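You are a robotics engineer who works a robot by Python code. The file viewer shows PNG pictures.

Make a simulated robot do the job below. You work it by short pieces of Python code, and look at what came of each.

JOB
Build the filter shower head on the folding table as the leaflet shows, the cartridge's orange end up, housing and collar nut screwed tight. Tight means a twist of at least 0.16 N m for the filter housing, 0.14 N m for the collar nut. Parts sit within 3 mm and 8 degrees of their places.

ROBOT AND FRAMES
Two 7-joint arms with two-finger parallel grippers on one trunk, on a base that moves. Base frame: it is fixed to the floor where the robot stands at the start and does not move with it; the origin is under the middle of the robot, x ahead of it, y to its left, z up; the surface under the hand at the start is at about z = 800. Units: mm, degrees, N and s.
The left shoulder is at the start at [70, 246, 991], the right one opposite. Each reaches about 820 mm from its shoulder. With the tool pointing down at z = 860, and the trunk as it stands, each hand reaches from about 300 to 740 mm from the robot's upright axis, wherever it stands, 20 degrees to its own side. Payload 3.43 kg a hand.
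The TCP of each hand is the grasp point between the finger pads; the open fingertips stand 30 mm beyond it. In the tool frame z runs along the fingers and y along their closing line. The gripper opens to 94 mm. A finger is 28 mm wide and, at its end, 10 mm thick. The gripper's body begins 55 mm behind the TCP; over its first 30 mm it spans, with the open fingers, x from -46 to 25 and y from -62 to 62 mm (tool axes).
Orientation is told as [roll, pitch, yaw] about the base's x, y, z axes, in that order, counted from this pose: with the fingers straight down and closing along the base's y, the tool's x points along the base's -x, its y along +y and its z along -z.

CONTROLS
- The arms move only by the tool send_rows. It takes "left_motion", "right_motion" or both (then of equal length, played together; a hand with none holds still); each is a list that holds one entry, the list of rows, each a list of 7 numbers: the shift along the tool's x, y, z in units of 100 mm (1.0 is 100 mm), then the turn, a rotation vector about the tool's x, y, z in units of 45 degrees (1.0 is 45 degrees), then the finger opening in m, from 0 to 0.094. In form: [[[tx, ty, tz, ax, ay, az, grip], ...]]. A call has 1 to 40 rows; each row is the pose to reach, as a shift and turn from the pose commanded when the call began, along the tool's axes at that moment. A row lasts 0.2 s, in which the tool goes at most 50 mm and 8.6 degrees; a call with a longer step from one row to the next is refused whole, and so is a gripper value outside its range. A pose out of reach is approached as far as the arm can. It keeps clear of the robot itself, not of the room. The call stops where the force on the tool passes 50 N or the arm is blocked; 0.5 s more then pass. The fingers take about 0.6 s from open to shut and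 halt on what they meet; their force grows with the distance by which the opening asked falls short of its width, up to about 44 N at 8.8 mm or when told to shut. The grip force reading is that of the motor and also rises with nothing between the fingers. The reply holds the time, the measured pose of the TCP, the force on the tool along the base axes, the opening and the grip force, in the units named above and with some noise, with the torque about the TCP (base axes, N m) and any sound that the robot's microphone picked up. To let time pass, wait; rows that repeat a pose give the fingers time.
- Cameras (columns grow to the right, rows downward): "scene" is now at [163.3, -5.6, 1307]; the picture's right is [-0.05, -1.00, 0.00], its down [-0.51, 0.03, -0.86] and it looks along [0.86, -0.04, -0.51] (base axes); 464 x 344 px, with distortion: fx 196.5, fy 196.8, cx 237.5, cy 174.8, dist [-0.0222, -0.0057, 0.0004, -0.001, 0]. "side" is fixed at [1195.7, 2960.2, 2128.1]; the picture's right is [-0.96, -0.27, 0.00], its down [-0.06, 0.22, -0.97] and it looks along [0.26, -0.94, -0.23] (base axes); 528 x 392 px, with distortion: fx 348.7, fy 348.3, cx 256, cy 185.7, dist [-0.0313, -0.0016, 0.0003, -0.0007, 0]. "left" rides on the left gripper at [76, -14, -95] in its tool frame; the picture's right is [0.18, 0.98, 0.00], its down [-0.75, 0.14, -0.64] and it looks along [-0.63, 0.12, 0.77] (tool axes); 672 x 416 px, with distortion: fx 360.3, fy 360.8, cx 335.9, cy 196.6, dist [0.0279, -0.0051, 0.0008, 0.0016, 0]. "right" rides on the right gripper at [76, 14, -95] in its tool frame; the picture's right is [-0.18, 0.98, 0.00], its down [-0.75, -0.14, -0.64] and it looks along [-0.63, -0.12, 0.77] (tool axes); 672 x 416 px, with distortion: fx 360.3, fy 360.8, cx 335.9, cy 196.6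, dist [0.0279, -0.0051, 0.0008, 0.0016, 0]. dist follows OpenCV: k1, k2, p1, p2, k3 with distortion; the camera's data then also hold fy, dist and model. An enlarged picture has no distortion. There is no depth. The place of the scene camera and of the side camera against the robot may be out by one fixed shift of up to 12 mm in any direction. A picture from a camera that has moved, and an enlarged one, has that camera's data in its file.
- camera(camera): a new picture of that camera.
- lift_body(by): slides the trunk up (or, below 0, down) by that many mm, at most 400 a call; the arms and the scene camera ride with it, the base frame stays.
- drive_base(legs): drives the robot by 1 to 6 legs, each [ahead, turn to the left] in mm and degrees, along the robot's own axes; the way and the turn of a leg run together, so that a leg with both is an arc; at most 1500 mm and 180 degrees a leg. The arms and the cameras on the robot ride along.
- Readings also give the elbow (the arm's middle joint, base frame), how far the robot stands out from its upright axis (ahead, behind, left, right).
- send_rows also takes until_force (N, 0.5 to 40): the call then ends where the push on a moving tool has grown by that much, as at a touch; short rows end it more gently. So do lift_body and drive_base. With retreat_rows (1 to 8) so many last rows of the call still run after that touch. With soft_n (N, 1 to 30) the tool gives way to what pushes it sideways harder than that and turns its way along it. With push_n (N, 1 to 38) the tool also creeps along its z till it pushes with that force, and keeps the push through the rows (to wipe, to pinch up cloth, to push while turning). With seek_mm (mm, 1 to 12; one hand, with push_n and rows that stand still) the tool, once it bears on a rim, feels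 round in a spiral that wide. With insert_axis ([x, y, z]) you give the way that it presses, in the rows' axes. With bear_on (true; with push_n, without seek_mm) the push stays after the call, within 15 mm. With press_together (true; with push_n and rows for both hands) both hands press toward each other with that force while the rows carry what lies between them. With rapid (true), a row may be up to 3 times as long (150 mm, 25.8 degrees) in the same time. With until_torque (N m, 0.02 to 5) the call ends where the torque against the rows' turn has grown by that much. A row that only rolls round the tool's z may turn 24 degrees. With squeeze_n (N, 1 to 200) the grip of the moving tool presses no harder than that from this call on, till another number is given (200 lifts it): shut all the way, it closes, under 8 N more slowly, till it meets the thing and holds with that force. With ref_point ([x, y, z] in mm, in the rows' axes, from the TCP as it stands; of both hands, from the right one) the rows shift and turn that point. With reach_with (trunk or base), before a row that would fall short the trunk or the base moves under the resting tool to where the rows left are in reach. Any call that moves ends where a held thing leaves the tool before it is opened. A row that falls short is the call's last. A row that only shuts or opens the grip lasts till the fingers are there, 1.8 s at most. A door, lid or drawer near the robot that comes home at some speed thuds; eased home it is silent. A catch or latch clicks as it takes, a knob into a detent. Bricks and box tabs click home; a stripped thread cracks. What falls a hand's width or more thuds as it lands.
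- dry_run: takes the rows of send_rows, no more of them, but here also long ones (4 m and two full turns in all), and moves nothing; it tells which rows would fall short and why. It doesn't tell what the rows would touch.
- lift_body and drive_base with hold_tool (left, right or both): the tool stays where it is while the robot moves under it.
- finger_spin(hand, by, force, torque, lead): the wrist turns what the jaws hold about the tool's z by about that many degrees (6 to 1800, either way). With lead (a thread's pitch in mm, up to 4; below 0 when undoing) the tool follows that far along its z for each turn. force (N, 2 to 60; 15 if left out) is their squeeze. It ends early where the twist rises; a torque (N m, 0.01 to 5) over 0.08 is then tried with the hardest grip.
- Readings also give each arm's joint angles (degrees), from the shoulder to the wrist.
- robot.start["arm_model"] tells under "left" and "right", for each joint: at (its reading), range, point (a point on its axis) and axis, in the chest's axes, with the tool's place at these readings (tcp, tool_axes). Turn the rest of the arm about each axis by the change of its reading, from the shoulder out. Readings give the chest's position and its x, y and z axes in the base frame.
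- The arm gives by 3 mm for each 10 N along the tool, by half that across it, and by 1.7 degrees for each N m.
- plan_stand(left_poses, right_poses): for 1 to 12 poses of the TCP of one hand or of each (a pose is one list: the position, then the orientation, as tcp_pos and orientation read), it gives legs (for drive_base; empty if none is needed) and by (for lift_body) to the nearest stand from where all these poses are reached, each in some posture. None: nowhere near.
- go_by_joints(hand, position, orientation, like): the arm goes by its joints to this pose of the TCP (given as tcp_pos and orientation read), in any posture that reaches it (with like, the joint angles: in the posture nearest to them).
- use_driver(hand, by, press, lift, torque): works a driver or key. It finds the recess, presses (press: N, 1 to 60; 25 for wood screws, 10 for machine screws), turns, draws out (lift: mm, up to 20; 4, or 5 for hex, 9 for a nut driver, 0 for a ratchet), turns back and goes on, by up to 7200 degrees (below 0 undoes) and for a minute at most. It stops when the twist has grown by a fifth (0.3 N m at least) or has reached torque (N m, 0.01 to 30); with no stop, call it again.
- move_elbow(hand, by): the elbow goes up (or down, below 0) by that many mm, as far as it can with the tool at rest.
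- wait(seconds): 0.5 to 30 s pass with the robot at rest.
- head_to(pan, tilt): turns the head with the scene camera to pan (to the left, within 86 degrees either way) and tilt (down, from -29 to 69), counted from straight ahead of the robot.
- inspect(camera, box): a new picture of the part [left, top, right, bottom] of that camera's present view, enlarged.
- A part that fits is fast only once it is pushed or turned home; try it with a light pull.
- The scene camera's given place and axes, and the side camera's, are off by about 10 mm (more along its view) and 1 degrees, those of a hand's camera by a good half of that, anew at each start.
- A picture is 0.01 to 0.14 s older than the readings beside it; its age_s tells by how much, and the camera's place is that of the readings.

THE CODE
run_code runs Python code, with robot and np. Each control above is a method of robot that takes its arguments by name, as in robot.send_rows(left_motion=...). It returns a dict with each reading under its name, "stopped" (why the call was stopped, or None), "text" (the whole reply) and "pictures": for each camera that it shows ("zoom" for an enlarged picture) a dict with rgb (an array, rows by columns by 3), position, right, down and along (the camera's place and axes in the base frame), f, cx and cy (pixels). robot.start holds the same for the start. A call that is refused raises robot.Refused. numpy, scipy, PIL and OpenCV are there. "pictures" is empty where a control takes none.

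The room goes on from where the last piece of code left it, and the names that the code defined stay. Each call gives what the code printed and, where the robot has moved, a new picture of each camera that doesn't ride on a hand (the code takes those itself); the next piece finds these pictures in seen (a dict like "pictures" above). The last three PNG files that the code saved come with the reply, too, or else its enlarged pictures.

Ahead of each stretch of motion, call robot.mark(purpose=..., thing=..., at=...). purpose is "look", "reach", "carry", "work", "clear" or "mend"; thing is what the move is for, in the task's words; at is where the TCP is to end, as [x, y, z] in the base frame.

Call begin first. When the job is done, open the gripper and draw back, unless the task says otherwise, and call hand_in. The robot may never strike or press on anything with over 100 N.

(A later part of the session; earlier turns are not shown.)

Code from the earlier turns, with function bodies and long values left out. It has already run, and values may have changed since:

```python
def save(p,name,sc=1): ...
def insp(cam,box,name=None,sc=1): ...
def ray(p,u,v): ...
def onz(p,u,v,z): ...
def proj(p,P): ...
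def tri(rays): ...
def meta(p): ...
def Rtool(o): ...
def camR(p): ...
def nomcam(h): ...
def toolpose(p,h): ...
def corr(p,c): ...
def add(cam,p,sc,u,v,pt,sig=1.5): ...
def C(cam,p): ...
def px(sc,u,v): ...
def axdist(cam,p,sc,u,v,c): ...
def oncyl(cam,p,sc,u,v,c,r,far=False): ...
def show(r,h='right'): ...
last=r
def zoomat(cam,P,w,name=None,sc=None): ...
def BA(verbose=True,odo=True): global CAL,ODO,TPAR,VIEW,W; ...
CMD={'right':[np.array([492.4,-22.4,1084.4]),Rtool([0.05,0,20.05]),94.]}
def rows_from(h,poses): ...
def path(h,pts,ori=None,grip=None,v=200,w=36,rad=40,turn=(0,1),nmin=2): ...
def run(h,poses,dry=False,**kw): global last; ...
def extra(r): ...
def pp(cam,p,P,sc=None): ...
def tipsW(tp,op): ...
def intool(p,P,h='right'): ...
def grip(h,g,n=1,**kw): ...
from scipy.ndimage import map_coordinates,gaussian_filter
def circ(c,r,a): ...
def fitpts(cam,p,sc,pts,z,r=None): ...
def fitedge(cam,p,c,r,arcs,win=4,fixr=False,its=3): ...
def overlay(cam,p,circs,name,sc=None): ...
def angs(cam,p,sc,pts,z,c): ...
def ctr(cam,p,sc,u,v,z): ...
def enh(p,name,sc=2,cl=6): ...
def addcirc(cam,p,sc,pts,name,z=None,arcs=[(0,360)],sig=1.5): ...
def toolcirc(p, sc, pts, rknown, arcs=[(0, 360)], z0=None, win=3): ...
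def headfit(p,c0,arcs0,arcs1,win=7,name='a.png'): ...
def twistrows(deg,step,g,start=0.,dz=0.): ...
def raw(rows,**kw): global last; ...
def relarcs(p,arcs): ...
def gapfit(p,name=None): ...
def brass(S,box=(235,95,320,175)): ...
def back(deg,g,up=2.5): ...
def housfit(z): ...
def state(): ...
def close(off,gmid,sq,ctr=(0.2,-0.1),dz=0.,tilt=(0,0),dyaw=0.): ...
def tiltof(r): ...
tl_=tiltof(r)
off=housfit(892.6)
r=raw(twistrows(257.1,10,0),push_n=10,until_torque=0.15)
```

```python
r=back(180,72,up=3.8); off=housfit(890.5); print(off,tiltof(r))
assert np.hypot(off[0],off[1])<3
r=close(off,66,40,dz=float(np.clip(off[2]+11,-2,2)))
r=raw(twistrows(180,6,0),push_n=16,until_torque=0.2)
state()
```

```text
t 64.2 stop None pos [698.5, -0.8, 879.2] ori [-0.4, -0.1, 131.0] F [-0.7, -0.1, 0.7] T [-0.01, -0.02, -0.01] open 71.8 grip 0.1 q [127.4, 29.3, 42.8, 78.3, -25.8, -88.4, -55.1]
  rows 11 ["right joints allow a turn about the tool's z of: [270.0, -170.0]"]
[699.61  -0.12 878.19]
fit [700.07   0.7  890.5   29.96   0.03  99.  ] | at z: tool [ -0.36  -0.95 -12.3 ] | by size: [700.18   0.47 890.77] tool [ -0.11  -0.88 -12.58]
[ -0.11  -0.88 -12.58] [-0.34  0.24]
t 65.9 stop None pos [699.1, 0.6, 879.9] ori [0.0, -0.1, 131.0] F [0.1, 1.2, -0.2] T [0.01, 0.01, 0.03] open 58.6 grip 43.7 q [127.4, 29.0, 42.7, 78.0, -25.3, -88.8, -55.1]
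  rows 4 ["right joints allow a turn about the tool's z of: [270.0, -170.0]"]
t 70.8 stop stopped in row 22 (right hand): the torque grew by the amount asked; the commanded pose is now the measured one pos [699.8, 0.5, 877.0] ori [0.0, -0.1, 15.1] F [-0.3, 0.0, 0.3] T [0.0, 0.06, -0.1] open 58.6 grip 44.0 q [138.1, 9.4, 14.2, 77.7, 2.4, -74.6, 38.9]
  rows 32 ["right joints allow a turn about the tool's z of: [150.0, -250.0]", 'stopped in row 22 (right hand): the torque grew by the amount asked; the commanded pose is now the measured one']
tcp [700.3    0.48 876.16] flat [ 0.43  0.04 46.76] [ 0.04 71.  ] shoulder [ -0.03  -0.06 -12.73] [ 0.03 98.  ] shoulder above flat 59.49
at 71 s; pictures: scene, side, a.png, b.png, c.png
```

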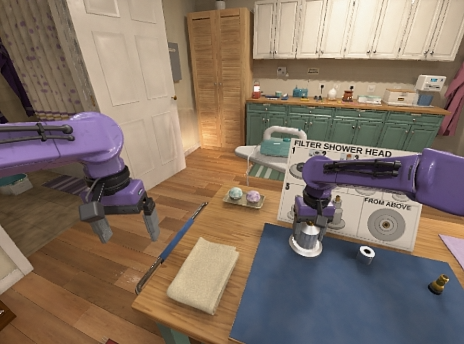

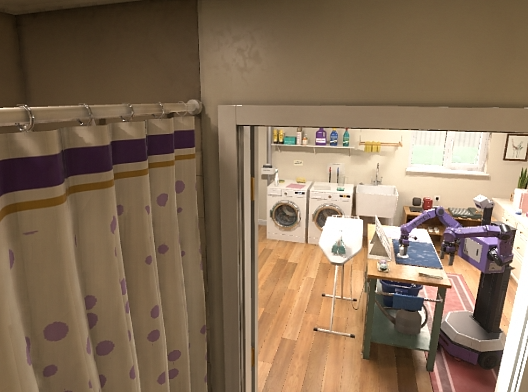

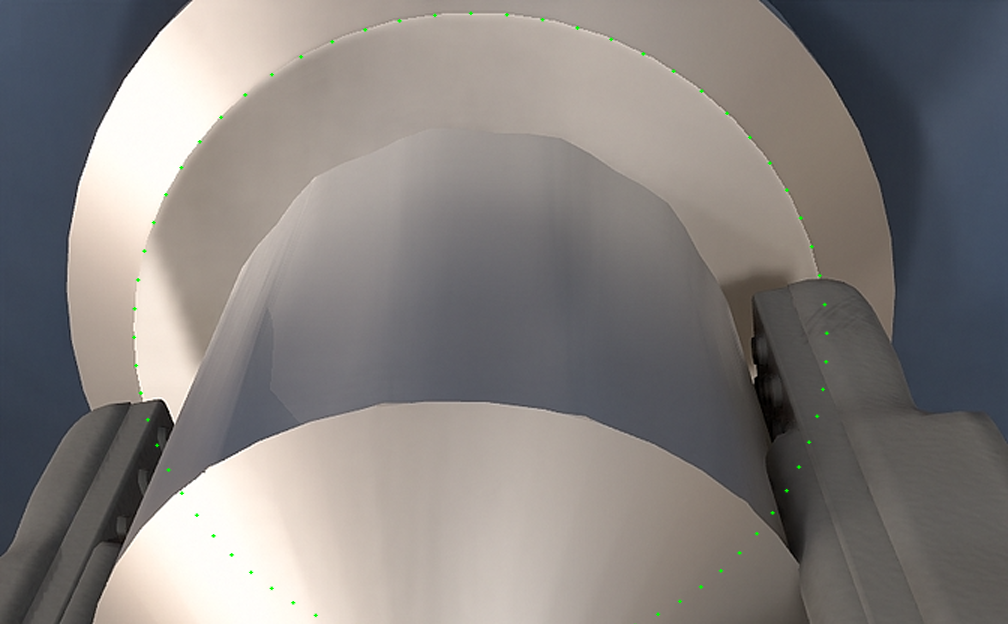

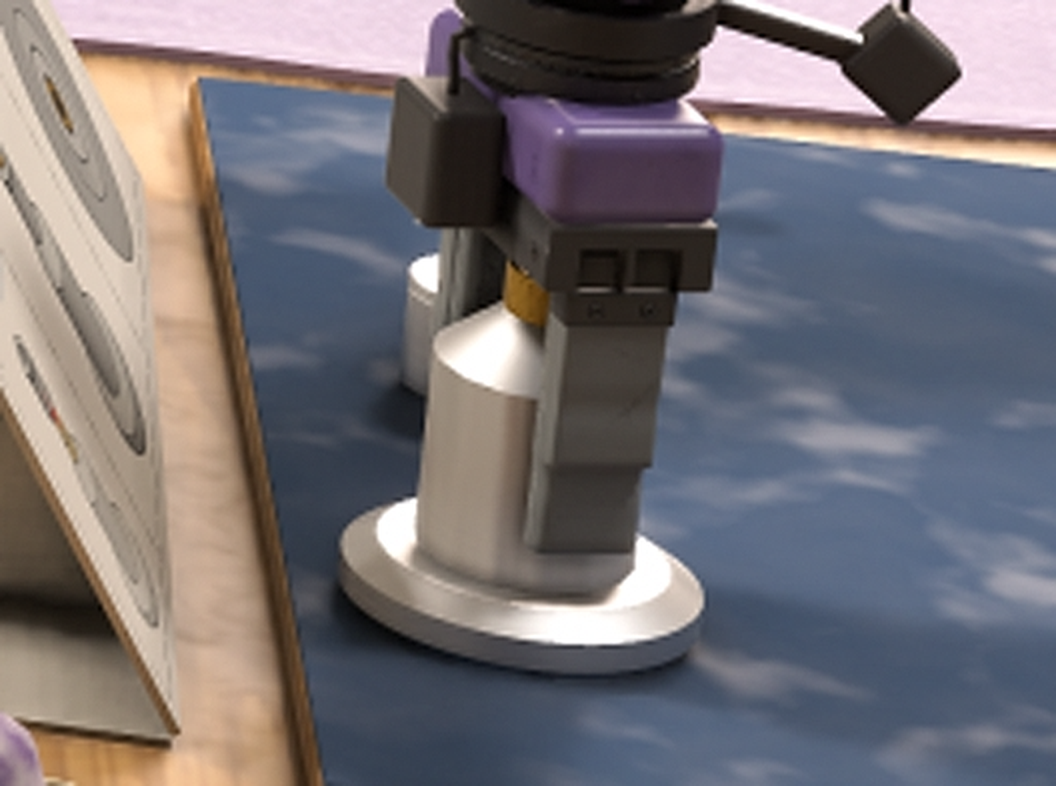

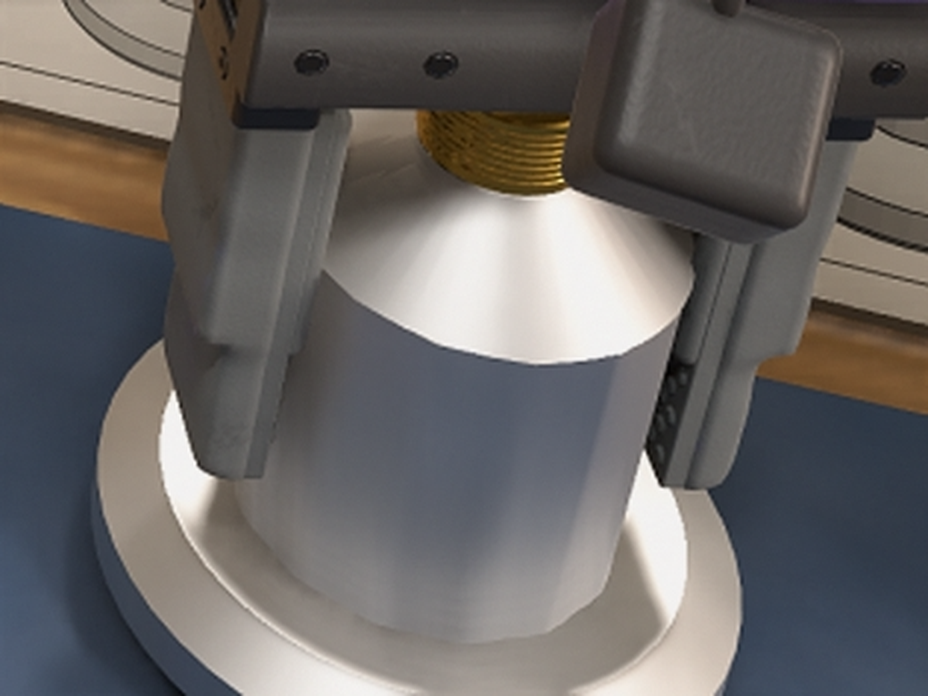

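```python
def snug(deg,push,guard,pre=3,n=4,post=3):
    rows=[[0,0,0,0,0,0,0]]*pre+[[0,0,0,0,0,deg*(i+1)/n/45,0] for i in range(n)]+[[0,0,0,0,0,deg/45,0]]*post
    return raw(rows,push_n=push,until_torque=guard)
r=snug(3,11,0.45); print(r['text'])
```

```text
t 73.9 stop None pos [699.7, 0.6, 876.9] ori [-0.1, -0.1, 12.9] F [0.4, 0.5, 8.9] T [-0.05, 0.15, 0.17] open 58.6 grip 44.2 q [138.0, 9.0, 13.7, 77.6, 3.0, -74.4, 40.5]
  rows 10 ["right joints allow a turn about the tool's z of: [150.0, -250.0]"]
clock: 73.9
left_tcp_pos: [459.5, 384.9, 1004.3]
left_orientation: [0.0, -0.2, 20.0]
left_wrist_force: [0.0, 0.6, 0.3]
left_mean force: [0.23, 0.01, -0.04]
left_torque: [0.0, 0.0, -0.03]
left_opening: 93.9
left_finger_force: 0.0
left_joint angles: [159.5, 22.1, 24.9, 93.7, -1.2, -91.9, 52.4]
left_elbow: [129.0, 398.8, 1240.0]
right_tcp_pos: [699.7, 0.6, 876.9]
right_orientation: [-0.1, -0.1, 12.9]
right_wrist_force: [0.4, 0.5, 8.9]
right_mean force: [0.93, -0.75, 11.53]
right_torque: [-0.05, 0.15, 0.17]
right_opening: 58.6
right_finger_force: 44.2
right_joint angles: [138.0, 9.0, 13.7, 77.6, 3.0, -74.4, 40.5]
right_elbow: [433.2, -160.6, 1184.2]
right joints allow a turn about the tool's z of: [150.0, -250.0]
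trunk travel left (down, up): [-572.0, 268.0]
robot x, y, heading: [71.8, 13.1, 20.0]
stands out: [646.0, 272.0, 418.0, 346.0]
chest position: [67.2, 11.3, 997.2]
chest axes: [[0.9397, 0.342, 0.0011], [-0.342, 0.9397, -0.0005], [-0.0012, 0.0001, 1.0]]
head pan, tilt: [-2.8, 30.9]
at 74 s; pictures: scene, side
```

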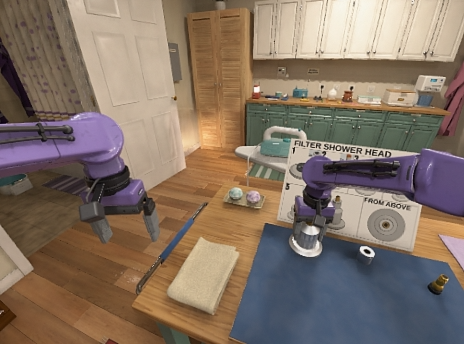

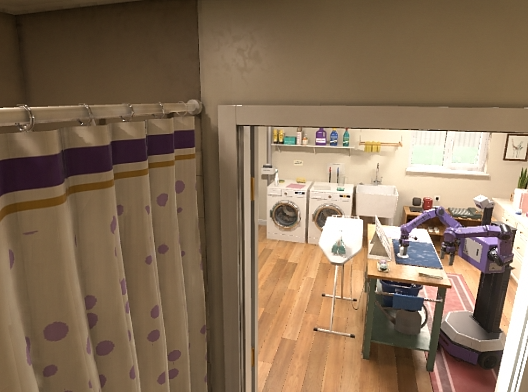

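```python
A0=insp('right',[190,0,480,180])
r=snug(8,18,0.3,pre=2,n=5,post=2)
A1=insp('right',[190,0,480,180]); save(A0,'a.png',1.5); save(A1,'b.png',1.5)
```

```text
t 75.9 stop None pos [699.5, 0.5, 876.8] ori [0.0, -0.4, 5.0] F [2.0, -0.6, 19.0] T [-0.08, 0.33, 0.28] open 58.6 grip 44.2 q [138.2, 7.6, 11.9, 77.4, 5.3, -73.9, 46.8]
  rows 9 ["right joints allow a turn about the tool's z of: [140.0, -260.0]"]
at 76 s; pictures: scene, side, a.png, b.png
```

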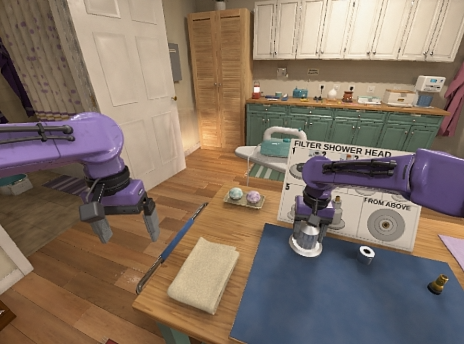

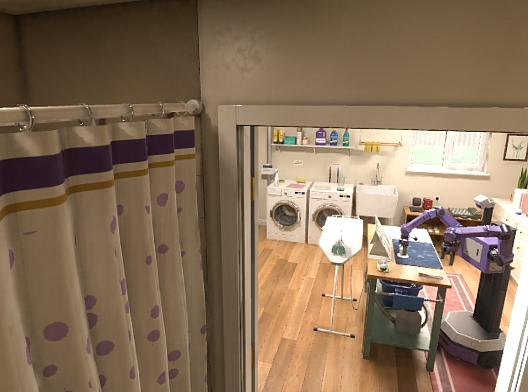

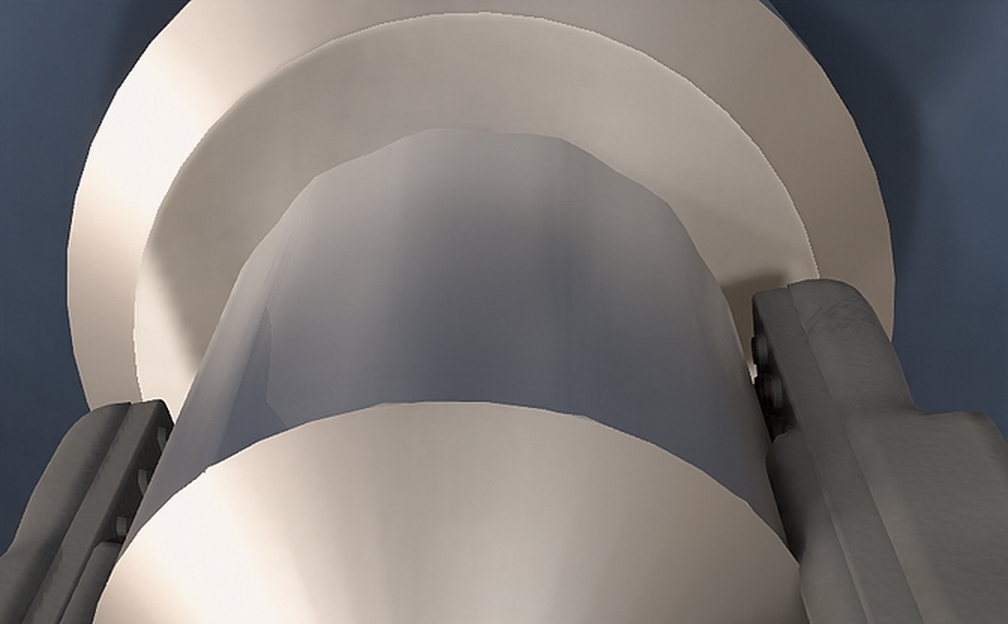

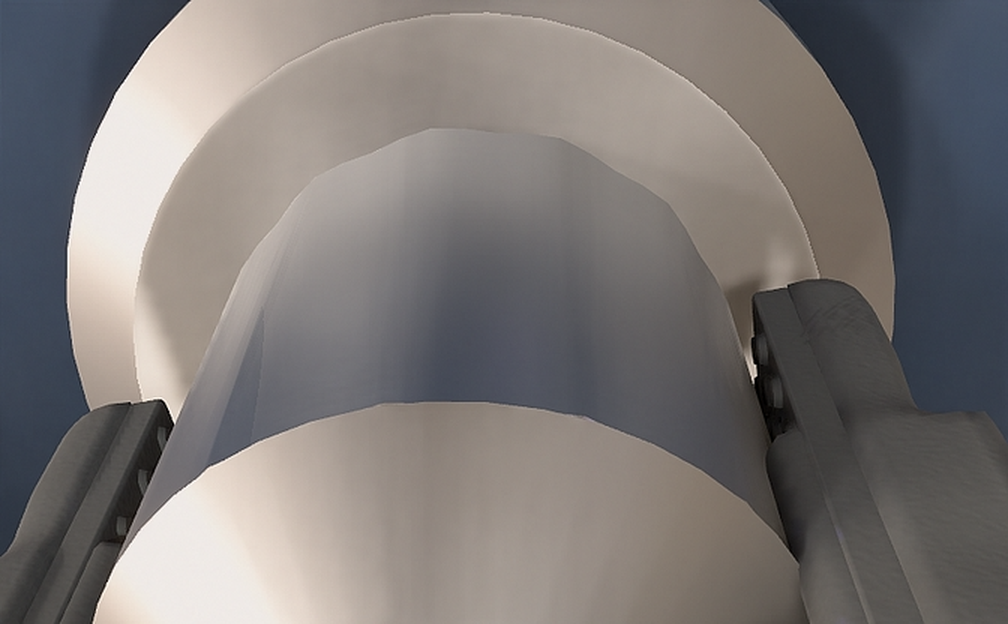

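```python
def radial(p,c,r,a,win=3):
    q=C('right',p); im=gaussian_filter(np.sqrt(np.array(p['rgb'],float)),(0.9,0.9,0)); out=[]
    rs=np.arange(r-1.5,r+1.5,.02)
    for ai in np.radians(a):
        L=proj(q,np.stack([c[0]+rs*np.cos(ai),c[1]+rs*np.sin(ai),np.full(len(rs),c[2])],1))
        v=np.stack([map_coordinates(im[...,k],[L[:,1],L[:,0]],order=1) for k in range(3)],1)
        out.append(rs[gaussian_filter(np.linalg.norm(np.gradient(v,axis=0),axis=1),5).argmax()])
    return np.array(out)
for p in (A0,A1):
    Rt,t=toolpose(p,'right'); a0=np.degrees(np.arctan2(Rt[1,0],Rt[0,0]))
    f=fitedge('right',p,[t[0],t[1],823],49,relarcs(p,[(-100,-42),(25,75)]),8)
    a=np.r_[np.arange(-100,-42,.5),np.arange(25,75,.5)]; rr=radial(p,f,f[3],a+a0); rr-=rr.mean()
    amp={n:np.mean(rr*np.exp(1j*n*np.radians(a))) for n in (24,28,32,36,40,48)}
    print(f,{n:(round(abs(v),3),round(np.degrees(np.angle(v))/n,1)) for n,v in amp.items()})
print(W['ball'])
```

```text
[700.32   0.64 823.    49.16   0.03  50.  ] {24: (np.float64(0.056), np.float64(-6.1)), 28: (np.float64(0.072), np.float64(2.2)), 32: (np.float64(0.03), np.float64(-5.3)), 36: (np.float64(0.057), np.float64(1.2)), 40: (np.float64(0.042), np.float64(-2.1)), 48: (np.float64(0.057), np.float64(-2.8))}
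[699.14   1.71 823.    48.84   0.03  50.  ] {24: (np.float64(0.057), np.float64(-6.0)), 28: (np.float64(0.074), np.float64(2.2)), 32: (np.float64(0.03), np.float64(-5.3)), 36: (np.float64(0.058), np.float64(1.2)), 40: (np.float64(0.044), np.float64(-2.1)), 48: (np.float64(0.056), np.float64(-2.9))}
[ 643.87 -319.11  865.08]
at 76 s; pictures: none, as the robot has not moved
```

```python
CMD['right']=[np.array([699.4,0.7,869.8]),Rtool([0,0,4.6]),0]
c=CMD['right'][0].copy(); b=W['ball']; Rr=CMD['right'][1]
pre=[(c+[0,0,4],Rr,76),(c+[0,0,8],Rr,76)]
CMD['right'][0]=c+[0,0,8]
ps=path('right',[[c[0],c[1],985],[b[0],b[1],965],[b[0],b[1],905]],ori=[0,0,60],grip=76,rad=[25,70],v=210,w=42,turn=(.15,.95))
CMD['right'][0]=c
ps=pre+[(p,R,76 if p[1]>-60 else 40) for p,R,g in ps]
print(np.array([p for p,_,_ in ps]))
rr=run('right',ps,dry=True)
if 'every row' in rr['text']:
    robot.mark(purpose='reach',thing='ball joint',at=[644,-319,871])
    r=run('right',ps)
    R16=robot.camera(camera='right')['pictures']['right']; print(toolpose(R16,'right')[1])
    R16z=zoomat('right',W['ball']-[0,0,20],190,'a.png'); print(pp('right',R16z,W['ball']))
    S16=zoomat('scene',[700,0,870],60,'b.png'); S16d=zoomat('side',[700,0,880],26,'c.png')
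```

```text
[[ 699.4     0.7   873.8 ]
 [ 699.4     0.7   877.8 ]
 [ 699.4     0.7   886.64]
 [ 699.4     0.7   913.15]
 [ 699.4     0.7   952.04]
 [ 696.66  -15.1   983.  ]
 [ 690.02  -53.32  981.62]
 [ 683.38  -91.56  979.23]
 [ 676.74 -129.8   976.84]
 [ 670.1  -168.05  974.45]
 [ 663.46 -206.29  972.06]
 [ 656.82 -244.53  969.66]
 [ 650.3  -282.1   962.96]
 [ 645.24 -311.24  939.02]
 [ 643.95 -318.68  913.83]
 [ 643.87 -319.11  905.  ]]
16 every row is in reach
t 80.5 stop None pos [643.6, -319.7, 901.3] ori [0.0, 0.0, 59.6] F [0.2, 0.3, -0.8] T [0.02, 0.0, 0.0] open 39.7 grip 0.0 q [158.5, 88.5, 35.4, 98.9, -39.3, -130.1, 17.6]
  cmd [ 643.87 -319.11  905.  ] rows 16 ["right joints allow a turn about the tool's z of: [150.0, -190.0]"]
[ 643.23 -320.    901.38]
[[497.  434.3]]
at 81 s; pictures: scene, side, a.png, b.png, c.png
```

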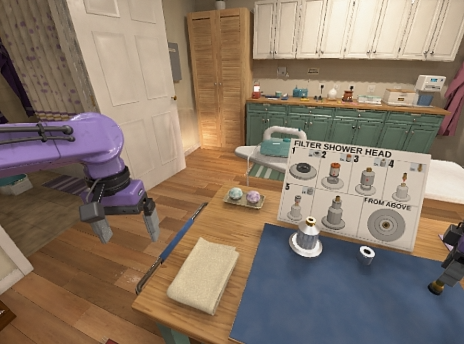

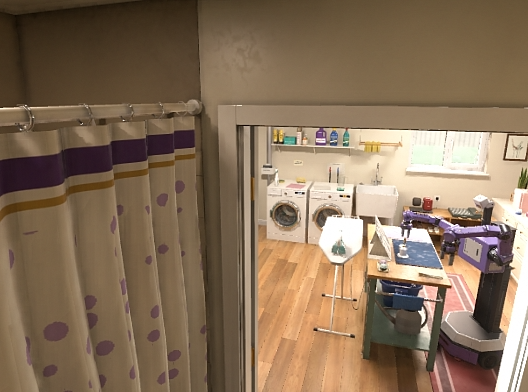

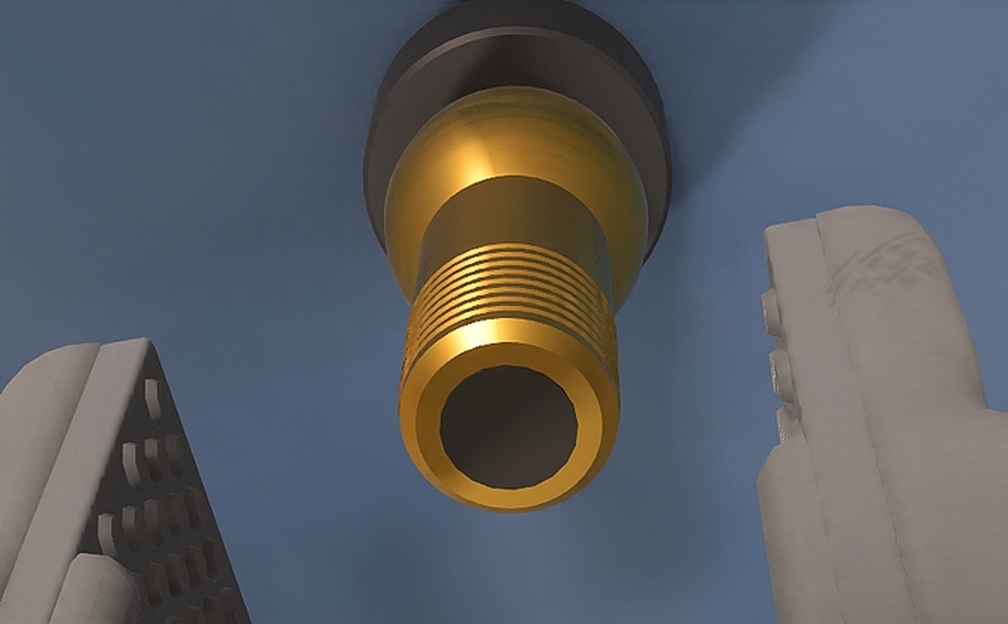

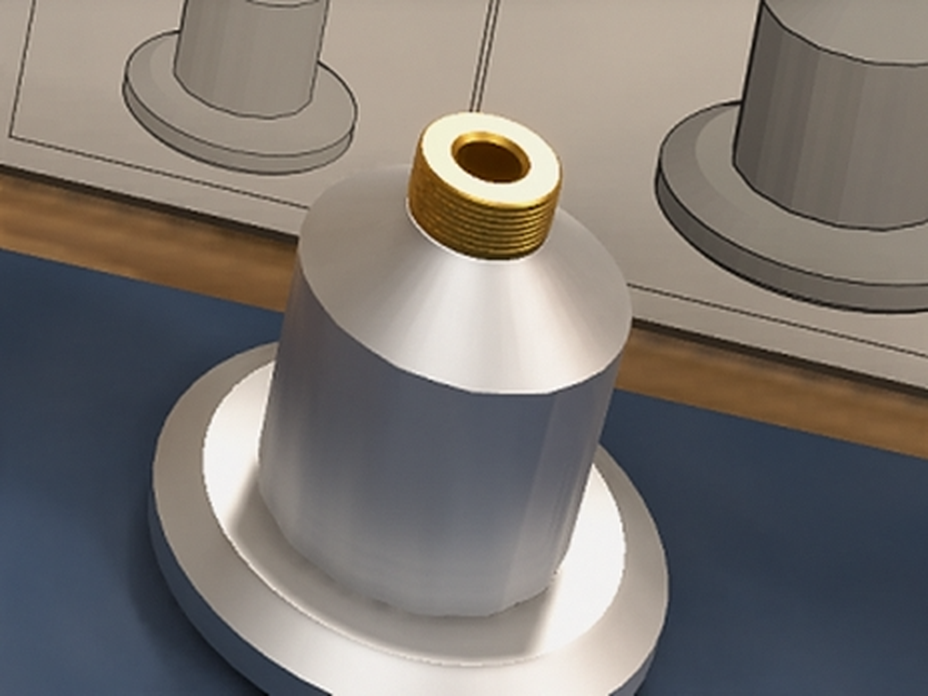

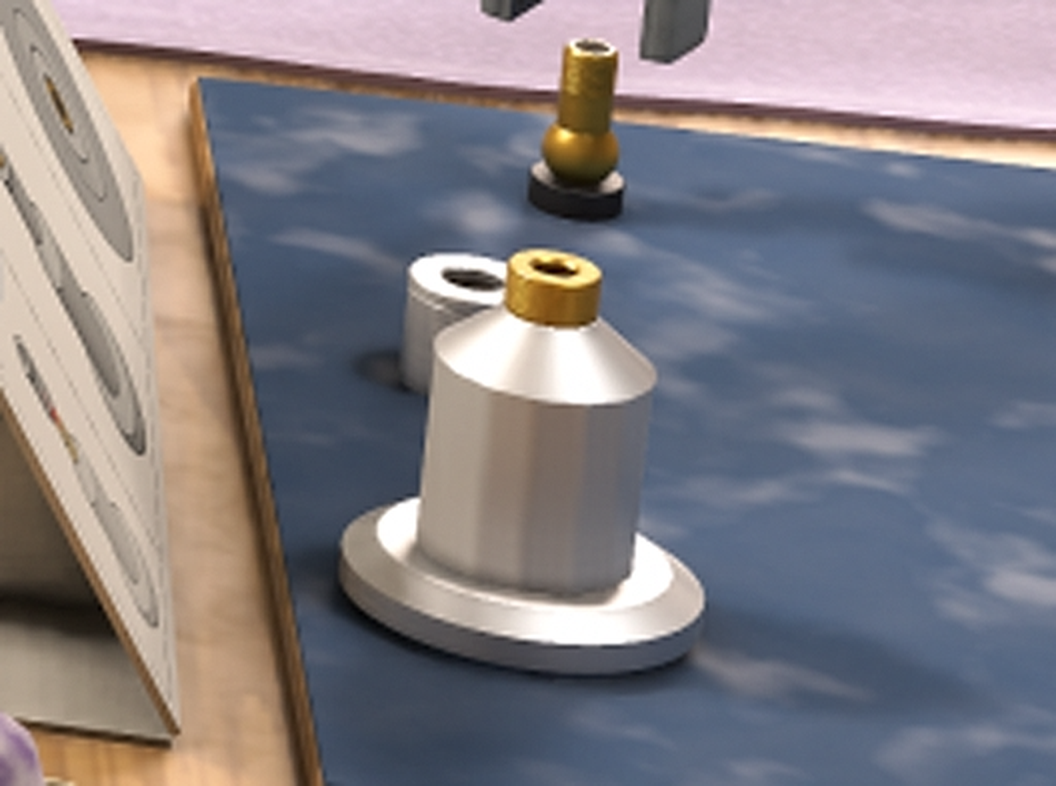

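```python
f=addcirc('right',R16z,1.5,[(440,427),(508,365),(577,427),(508,489)],'ball',sig=2); RB=f[3]
Rt,t=toolpose(R16z,'right'); off=Rt.T@(f[:3]-t); print('top',off)
x=fitpts('right',R16z,1.5,[(368,170),(400,80),(520,27),(630,80),(667,160)],819); print('holder',x)
q=C('right',R16z); ds=np.array([ray(q,*px(1.5,u,v))[1] for u,v in [(384,220),(420,130),(515,86),(610,125),(648,215),(625,295),(405,290)]])
n=np.linalg.lstsq(ds,np.ones(len(ds)),rcond=None)[0]; ca=1/np.linalg.norm(n); n*=ca
for z in (828,829,830,831): 
    L=(z-q['position'][2])/n[2]; print(z,q['position']+n*L,L*np.sqrt(1-ca*ca))
CMD['right'][0]=np.array([643.4,-319.9,901.4]); c=CMD['right'][0].copy()
r=run('right',path('right',[c+np.r_[(f[:3]-t)[:2],-30.5]],v=90))
R17z=insp('right',[240,130,430,248]); print(toolpose(R17z,'right')[1])
f=toolcirc(R17z,1.5,f,RB,[(0,360)],865,20); overlay('right',R17z,[f],'a.png')
```

```text
[ 642.93 -318.92  865.08    5.06    0.02  180.  ]
top [-0.77  0.75 36.31]
holder [ 643.02 -318.84   13.67]
828 [ 643.14 -318.6   828.  ] 11.44395626886001
829 [ 642.84 -318.91  829.  ] 11.37295135331411
830 [ 642.55 -319.23  830.  ] 11.30194643776821
831 [ 642.25 -319.54  831.  ] 11.23094152222231
t 81.7 stop None pos [642.7, -316.4, 870.9] ori [-0.1, 0.0, 59.5] F [0.2, -0.2, 0.0] T [0.01, -0.01, 0.02] open 39.7 grip 0.1 q [156.6, 90.5, 33.7, 100.6, -44.8, -124.8, 14.7]
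  cmd [ 643.1  -318.83  870.9 ] rows 4 ["right joints allow a turn about the tool's z of: [150.0, -180.0]"]
[ 644.07 -316.17  871.19]
fit [ 644.17 -318.27  865.      5.99    0.18  154.  ] | at z: tool [ 1.78 -1.16  6.18] | by size: [ 636.74 -325.49  879.43] tool [11.73  1.59 -8.28]
at 82 s; pictures: scene, side, a.png
```

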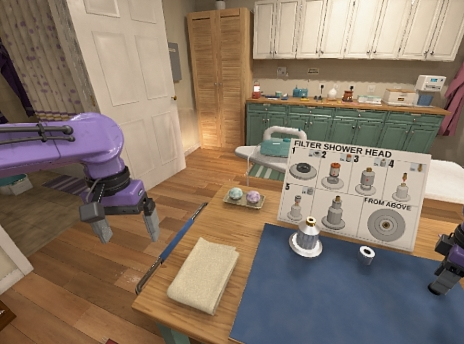

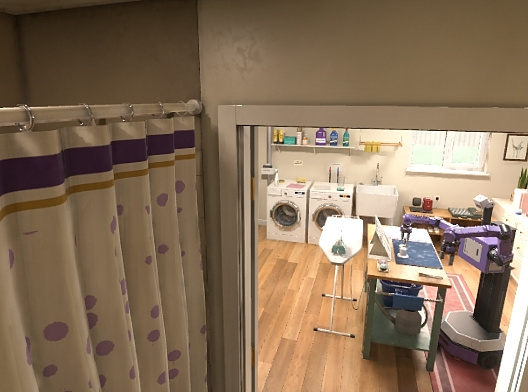

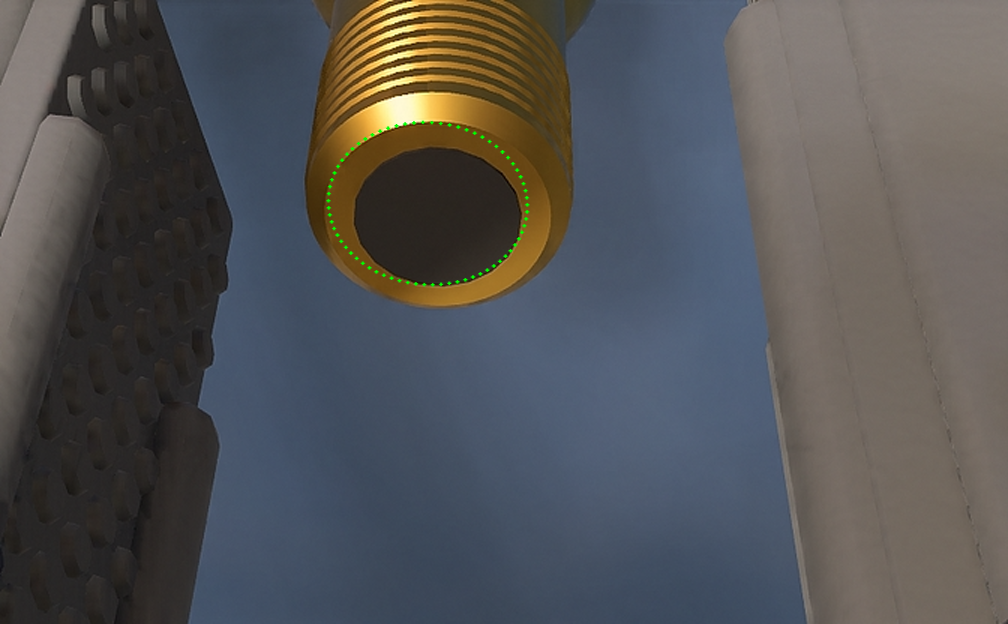

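```python
f=toolcirc(R17z,1.5,[(355,216),(438,147),(522,216),(438,285)],RB,[(0,360)],865,3)
Rt,t=toolpose(R17z,'right'); d=np.r_[(f[:3]-t)[:2],0]; print(d); assert np.linalg.norm(d)<3
c=CMD['right'][0].copy(); Rr=CMD['right'][1]
r=run('right',[(c+d,Rr,26)]+[(c+d,Rr,0)]*4,squeeze_n=20)
R18z=insp('right',[240,70,430,188],'a.png',1.5)
assert 12<r['right_opening']<19
c=CMD['right'][0].copy()
robot.mark(purpose='carry',thing='ball joint',at=[700,1,970])
r=run('right',path('right',[[c[0],c[1],1015],[699.6,0.3,1015],[699.6,0.3,986]],rad=[115,25],v=190))
print(toolpose(robot.camera(camera='right')['pictures']['right'],'right')[1])
R19z=insp('right',[215,35,455,184],'a.png',1.5)
S19=zoomat('scene',[700,0,932],34,'b.png'); S19d=zoomat('side',[700,0,900],26,'c.png')
```

```text
fit [ 644.35 -317.2   865.      5.12    0.02  180.  ] | at z: tool [ 0.77 -0.77  6.19] | by size: [ 643.82 -317.72  866.01] tool [ 1.48 -0.58  5.17]
[ 0.27 -1.03  0.  ]
t 83.9 stop None pos [642.6, -318.6, 870.8] ori [0.0, -0.1, 59.5] F [0.2, 0.5, -0.5] T [0.01, 0.03, 0.01] open 15.1 grip 16.5 q [156.7, 90.6, 33.8, 100.4, -44.7, -125.1, 14.6]
  cmd [ 643.37 -319.86  870.9 ] rows 5 ["right joints allow a turn about the tool's z of: [150.0, -180.0]"]
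t 87.3 stop None pos [701.0, 0.4, 987.1] ori [0.0, 0.0, 59.5] F [-0.5, 0.3, -1.7] T [0.04, 0.01, 0.01] open 15.1 grip 17.1 q [128.7, 29.2, 55.6, 67.8, -18.1, -112.0, 25.9]
  cmd [699.6   0.3 986. ] rows 14 ["right joints allow a turn about the tool's z of: [190.0, -240.0]"]
[702.19   0.42 988.07]
at 87 s; pictures: scene, side, a.png, b.png, c.png
```

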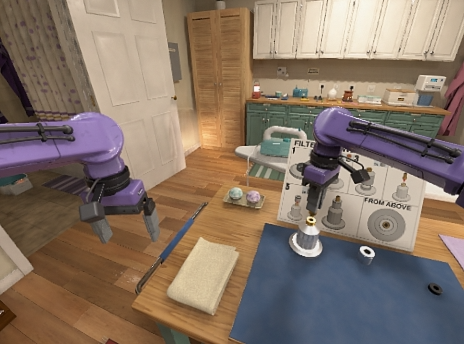

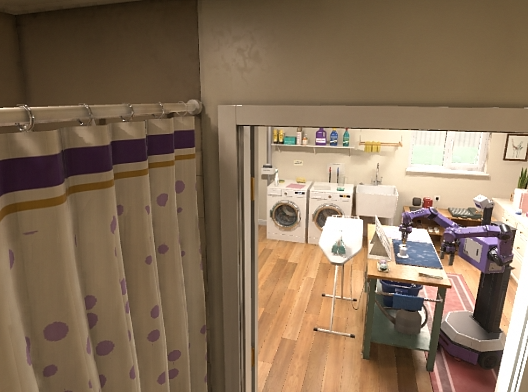

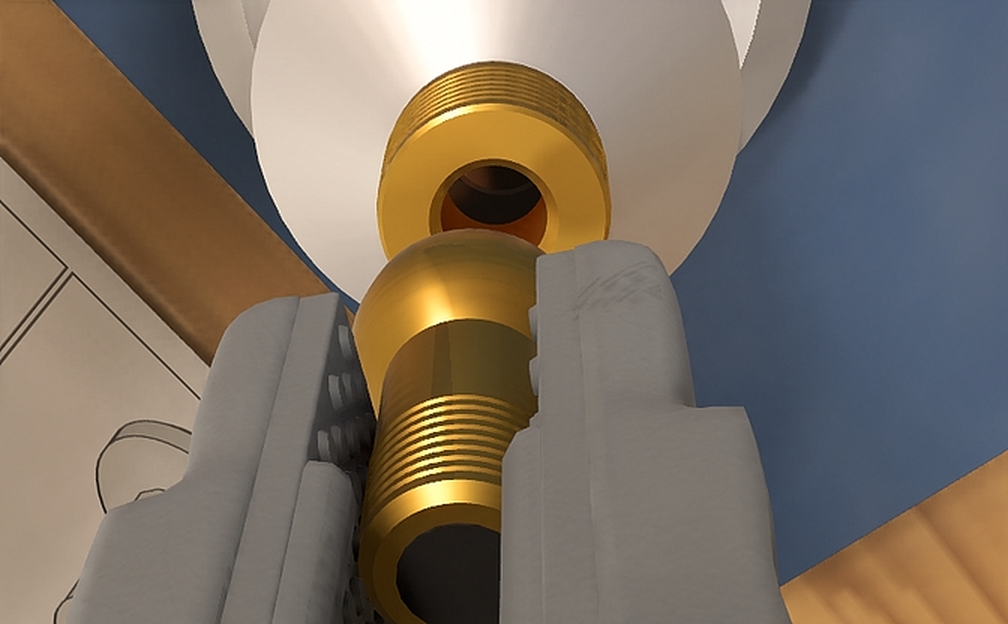

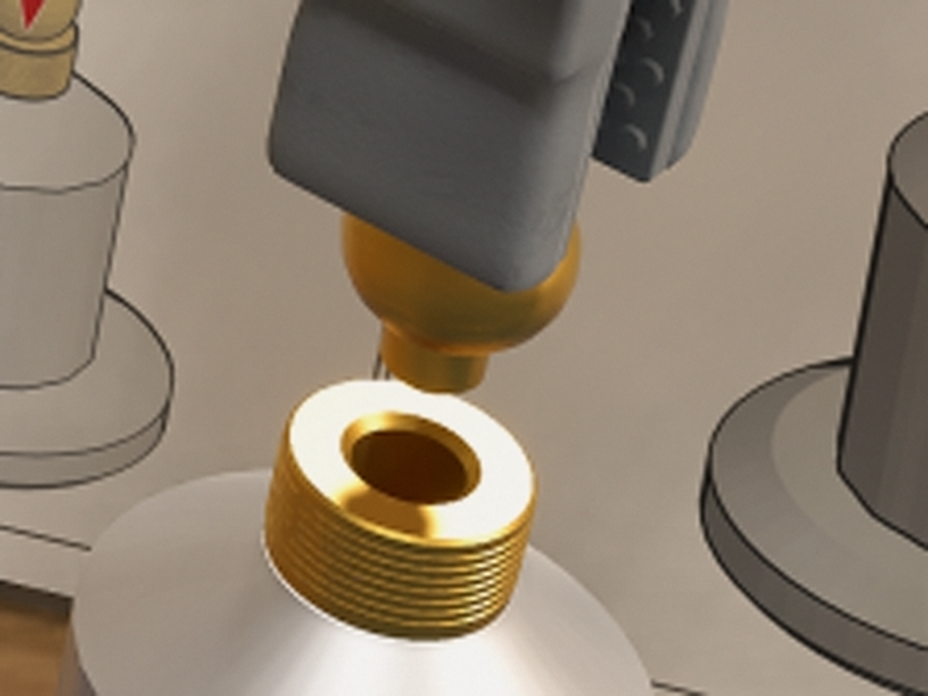

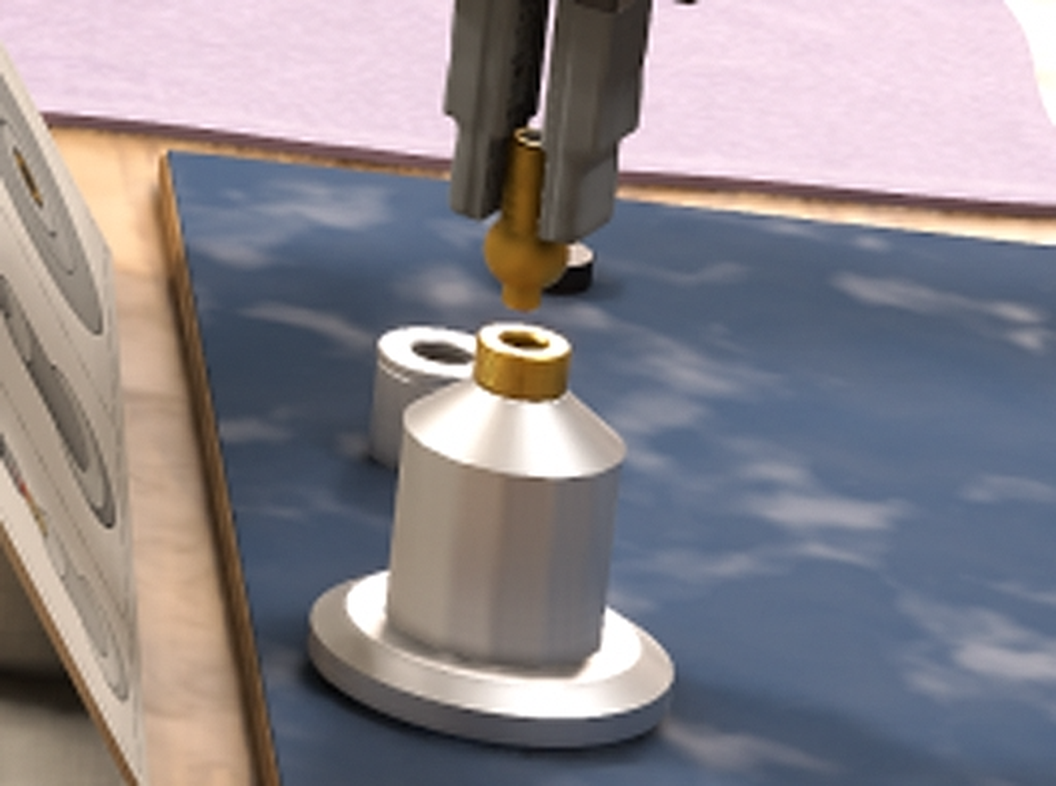

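```python
fh=toolcirc(R19z,1.5,[(429,225),(450,175),(495,158),(545,183),(558,222)],6.97,relarcs(R19z,[(-100,100)]),917.6,2)
fs=toolcirc(R19z,1.5,[(251,90),(270,0),(300,250),(742,100),(722,0),(690,250)],29.8,relarcs(R19z,[(-130,-60),(40,120)]),889.1,3)
q=C('right',R19z); ds=np.array([ray(q,*px(1.5,u,v))[1] for u,v in [(354,330),(375,275),(420,239),(472,228),(530,244),(370,398)]])
n=np.linalg.lstsq(ds,np.ones(len(ds)),rcond=None)[0]; ca=1/np.linalg.norm(n); n*=ca
Rt,t=toolpose(R19z,'right')
for z in (t[2]-43.5,t[2]-42.5,t[2]-41.5):
    L=(z-q['position'][2])/n[2]; print('ball',q['position']+n*L,L*np.sqrt(1-ca*ca))
print('top',fitpts('right',R19z,1.5,[(396,582),(415,543),(463,523),(500,533),(410,617)],t[2]-6,RB))
hole=tri([ray(C('scene',S19),*px(2,411,458)),ray(C('side',S19d),*px(2,523.5,340))])
pin=tri([ray(C('scene',S19),*px(2,432,361)),ray(C('side',S19d),*px(2,521,304))])
bl=tri([ray(C('scene',S19),*px(2,461,240)),ray(C('side',S19d),*px(2,526,250))])
print(hole,pin,bl,hole[0]-pin[0],hole[0]-bl[0])
```

```text
fit [700.47   0.87 917.6    7.06   0.    98.  ] | at z: tool [ 0.49  1.53 70.48] | by size: [699.91   0.28 919.51] tool [ 1.29  1.71 68.57]
fit [700.23   0.62 889.1   30.04   0.03  62.  ] | at z: tool [ 0.84  1.54 98.98] | by size: [699.87   0.24 890.56] tool [ 1.35  1.65 97.52]
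ball [702.44   0.02 944.57] 10.79084468470663
ball [702.07  -0.35 945.57] 10.7086602541699
ball [701.7   -0.72 946.57] 10.62647582363317
top [702.3    0.49   5.06]
(array([698.96,   1.3 , 917.93]), [0.2856620834767438, 0.28566208347683425]) (array([700.85,   1.28, 929.22]), [0.018260563796969175, 0.01826056379687309]) (array([700.88,   1.15, 945.67]), [0.27219689934195906, 0.2721968993418368]) [ -1.89   0.02 -11.29] [ -1.92   0.15 -27.74]
at 87 s; pictures: none, as the robot has not moved
```

```python
c=CMD['right'][0].copy()
r=run('right',path('right',[c+[-1.8,0.2,-9]],v=30))
R20z=insp('right',[215,35,455,184],'a.png',1.5); print(toolpose(R20z,'right')[1])
fs2=toolcirc(R20z,1.5,fs,29.8,relarcs(R20z,[(-120,-50),(30,100)]),889.1,9)
S20=zoomat('scene',[700,0,932],34,'b.png'); S20d=zoomat('side',[700,0,900],26,'c.png')
```

```text
t 88.4 stop None pos [700.6, 1.9, 978.6] ori [0.0, 0.0, 59.5] F [-0.3, 0.4, -1.5] T [0.0, 0.0, 0.01] open 15.1 grip 17.2 q [128.4, 29.7, 55.2, 69.3, -19.3, -110.2, 25.6]
  cmd [697.8   0.5 977. ] rows 4 ["right joints allow a turn about the tool's z of: [190.0, -240.0]"]
[701.05   1.41 978.54]
fit [700.56   1.01 889.1   30.1    0.03  53.  ] | at z: tool [ 0.64  0.18 89.44] | by size: [700.09   0.53 890.86] tool [ 1.29  0.35 87.68]
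at 88 s; pictures: scene, side, a.png, b.png, c.png
```

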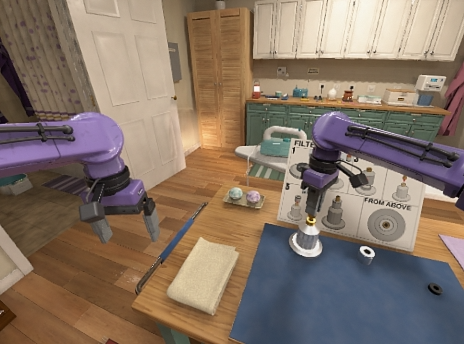

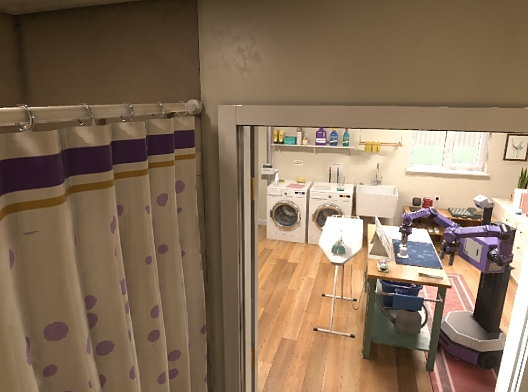

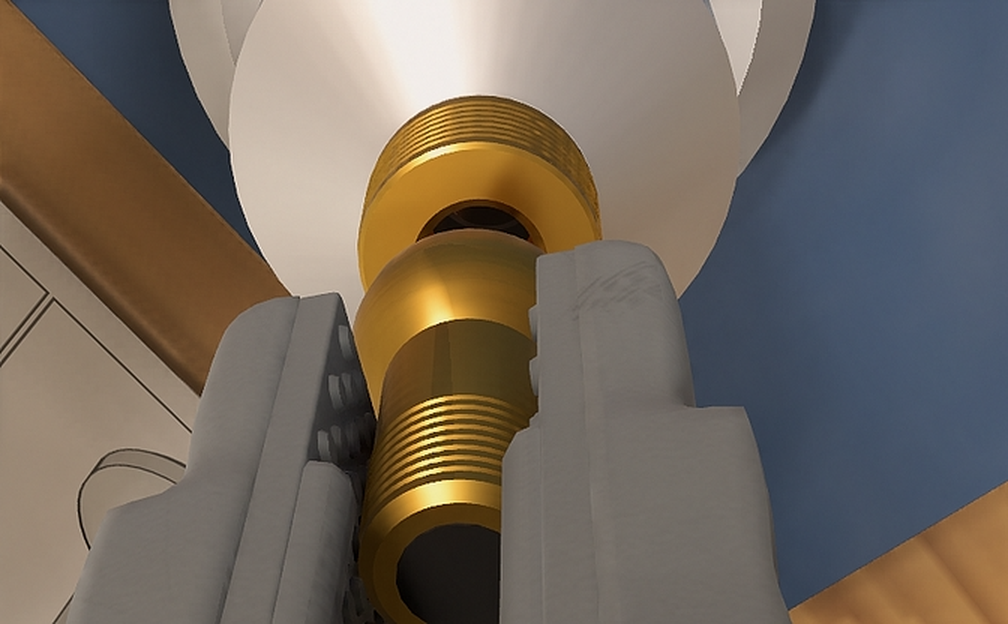

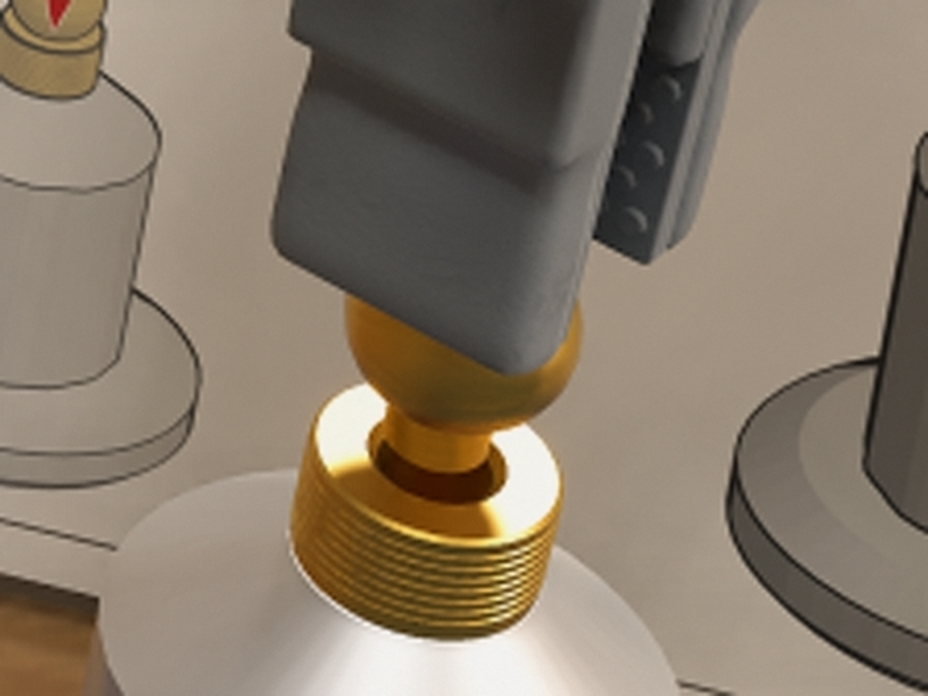

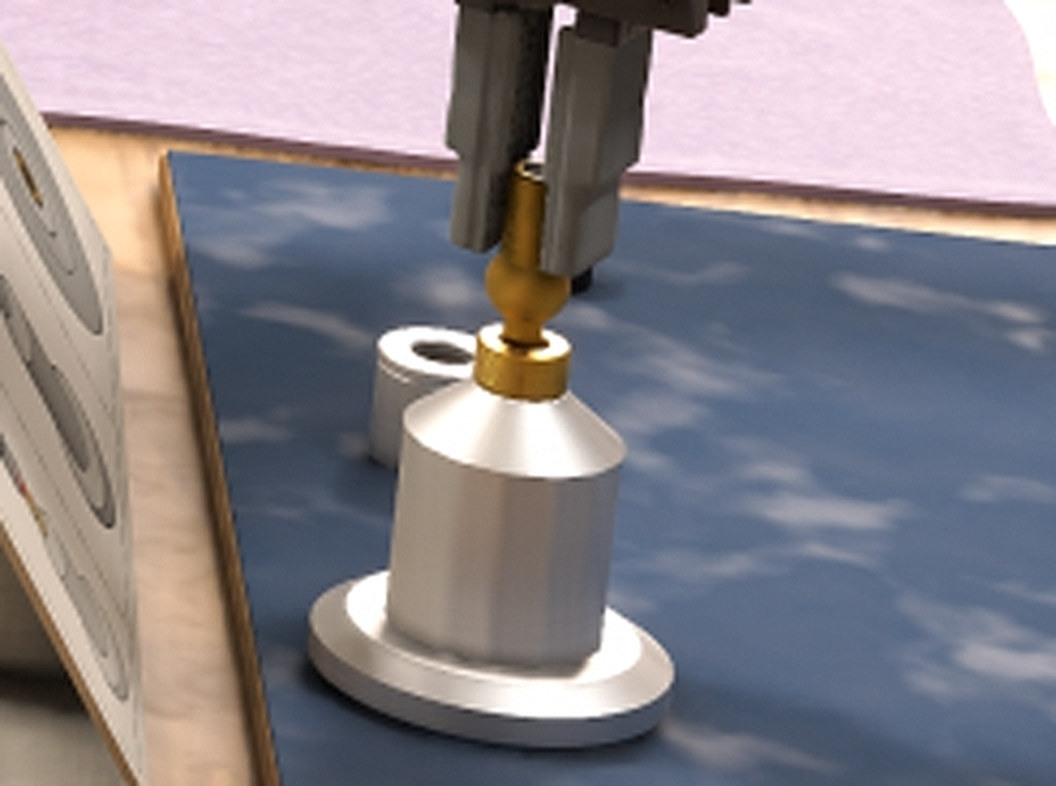

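```python
c=CMD['right'][0].copy(); Rr=CMD['right'][1]; d=np.array([-0.4,-0.3,0])
r=run('right',[(c+d+[0,0,-z],Rr,0) for z in (1,2.8,4.6,6.2,7.6,8.8,9.8,10.8)],until_force=5)
R21z=insp('right',[215,35,455,184],'a.png',1.5); print(toolpose(R21z,'right')[1])
fs2=toolcirc(R21z,1.5,fs,29.8,relarcs(R21z,[(-110,-40),(20,85)]),889.1,9)
S21=zoomat('scene',[700,0,932],34,'b.png'); S21d=zoomat('side',[700,0,900],26,'c.png')
```

```text
t 90.1 stop None pos [698.5, 2.3, 967.2] ori [-0.1, -0.1, 59.5] F [-0.2, 0.6, 2.8] T [-0.03, -0.01, -0.01] open 15.1 grip 17.1 q [128.1, 30.5, 54.9, 71.0, -20.7, -108.3, 25.3]
  cmd [697.4   0.2 966.2] rows 8 ["right joints allow a turn about the tool's z of: [190.0, -240.0]"]
[699.47   0.41 967.98]
fit [700.03   0.06 889.1   29.83   0.03  50.  ] | at z: tool [ 0.21 -0.68 78.88] | by size: [699.99   0.01 889.25] tool [ 0.27 -0.66 78.72]
at 90 s; pictures: scene, side, a.png, b.png, c.png
```

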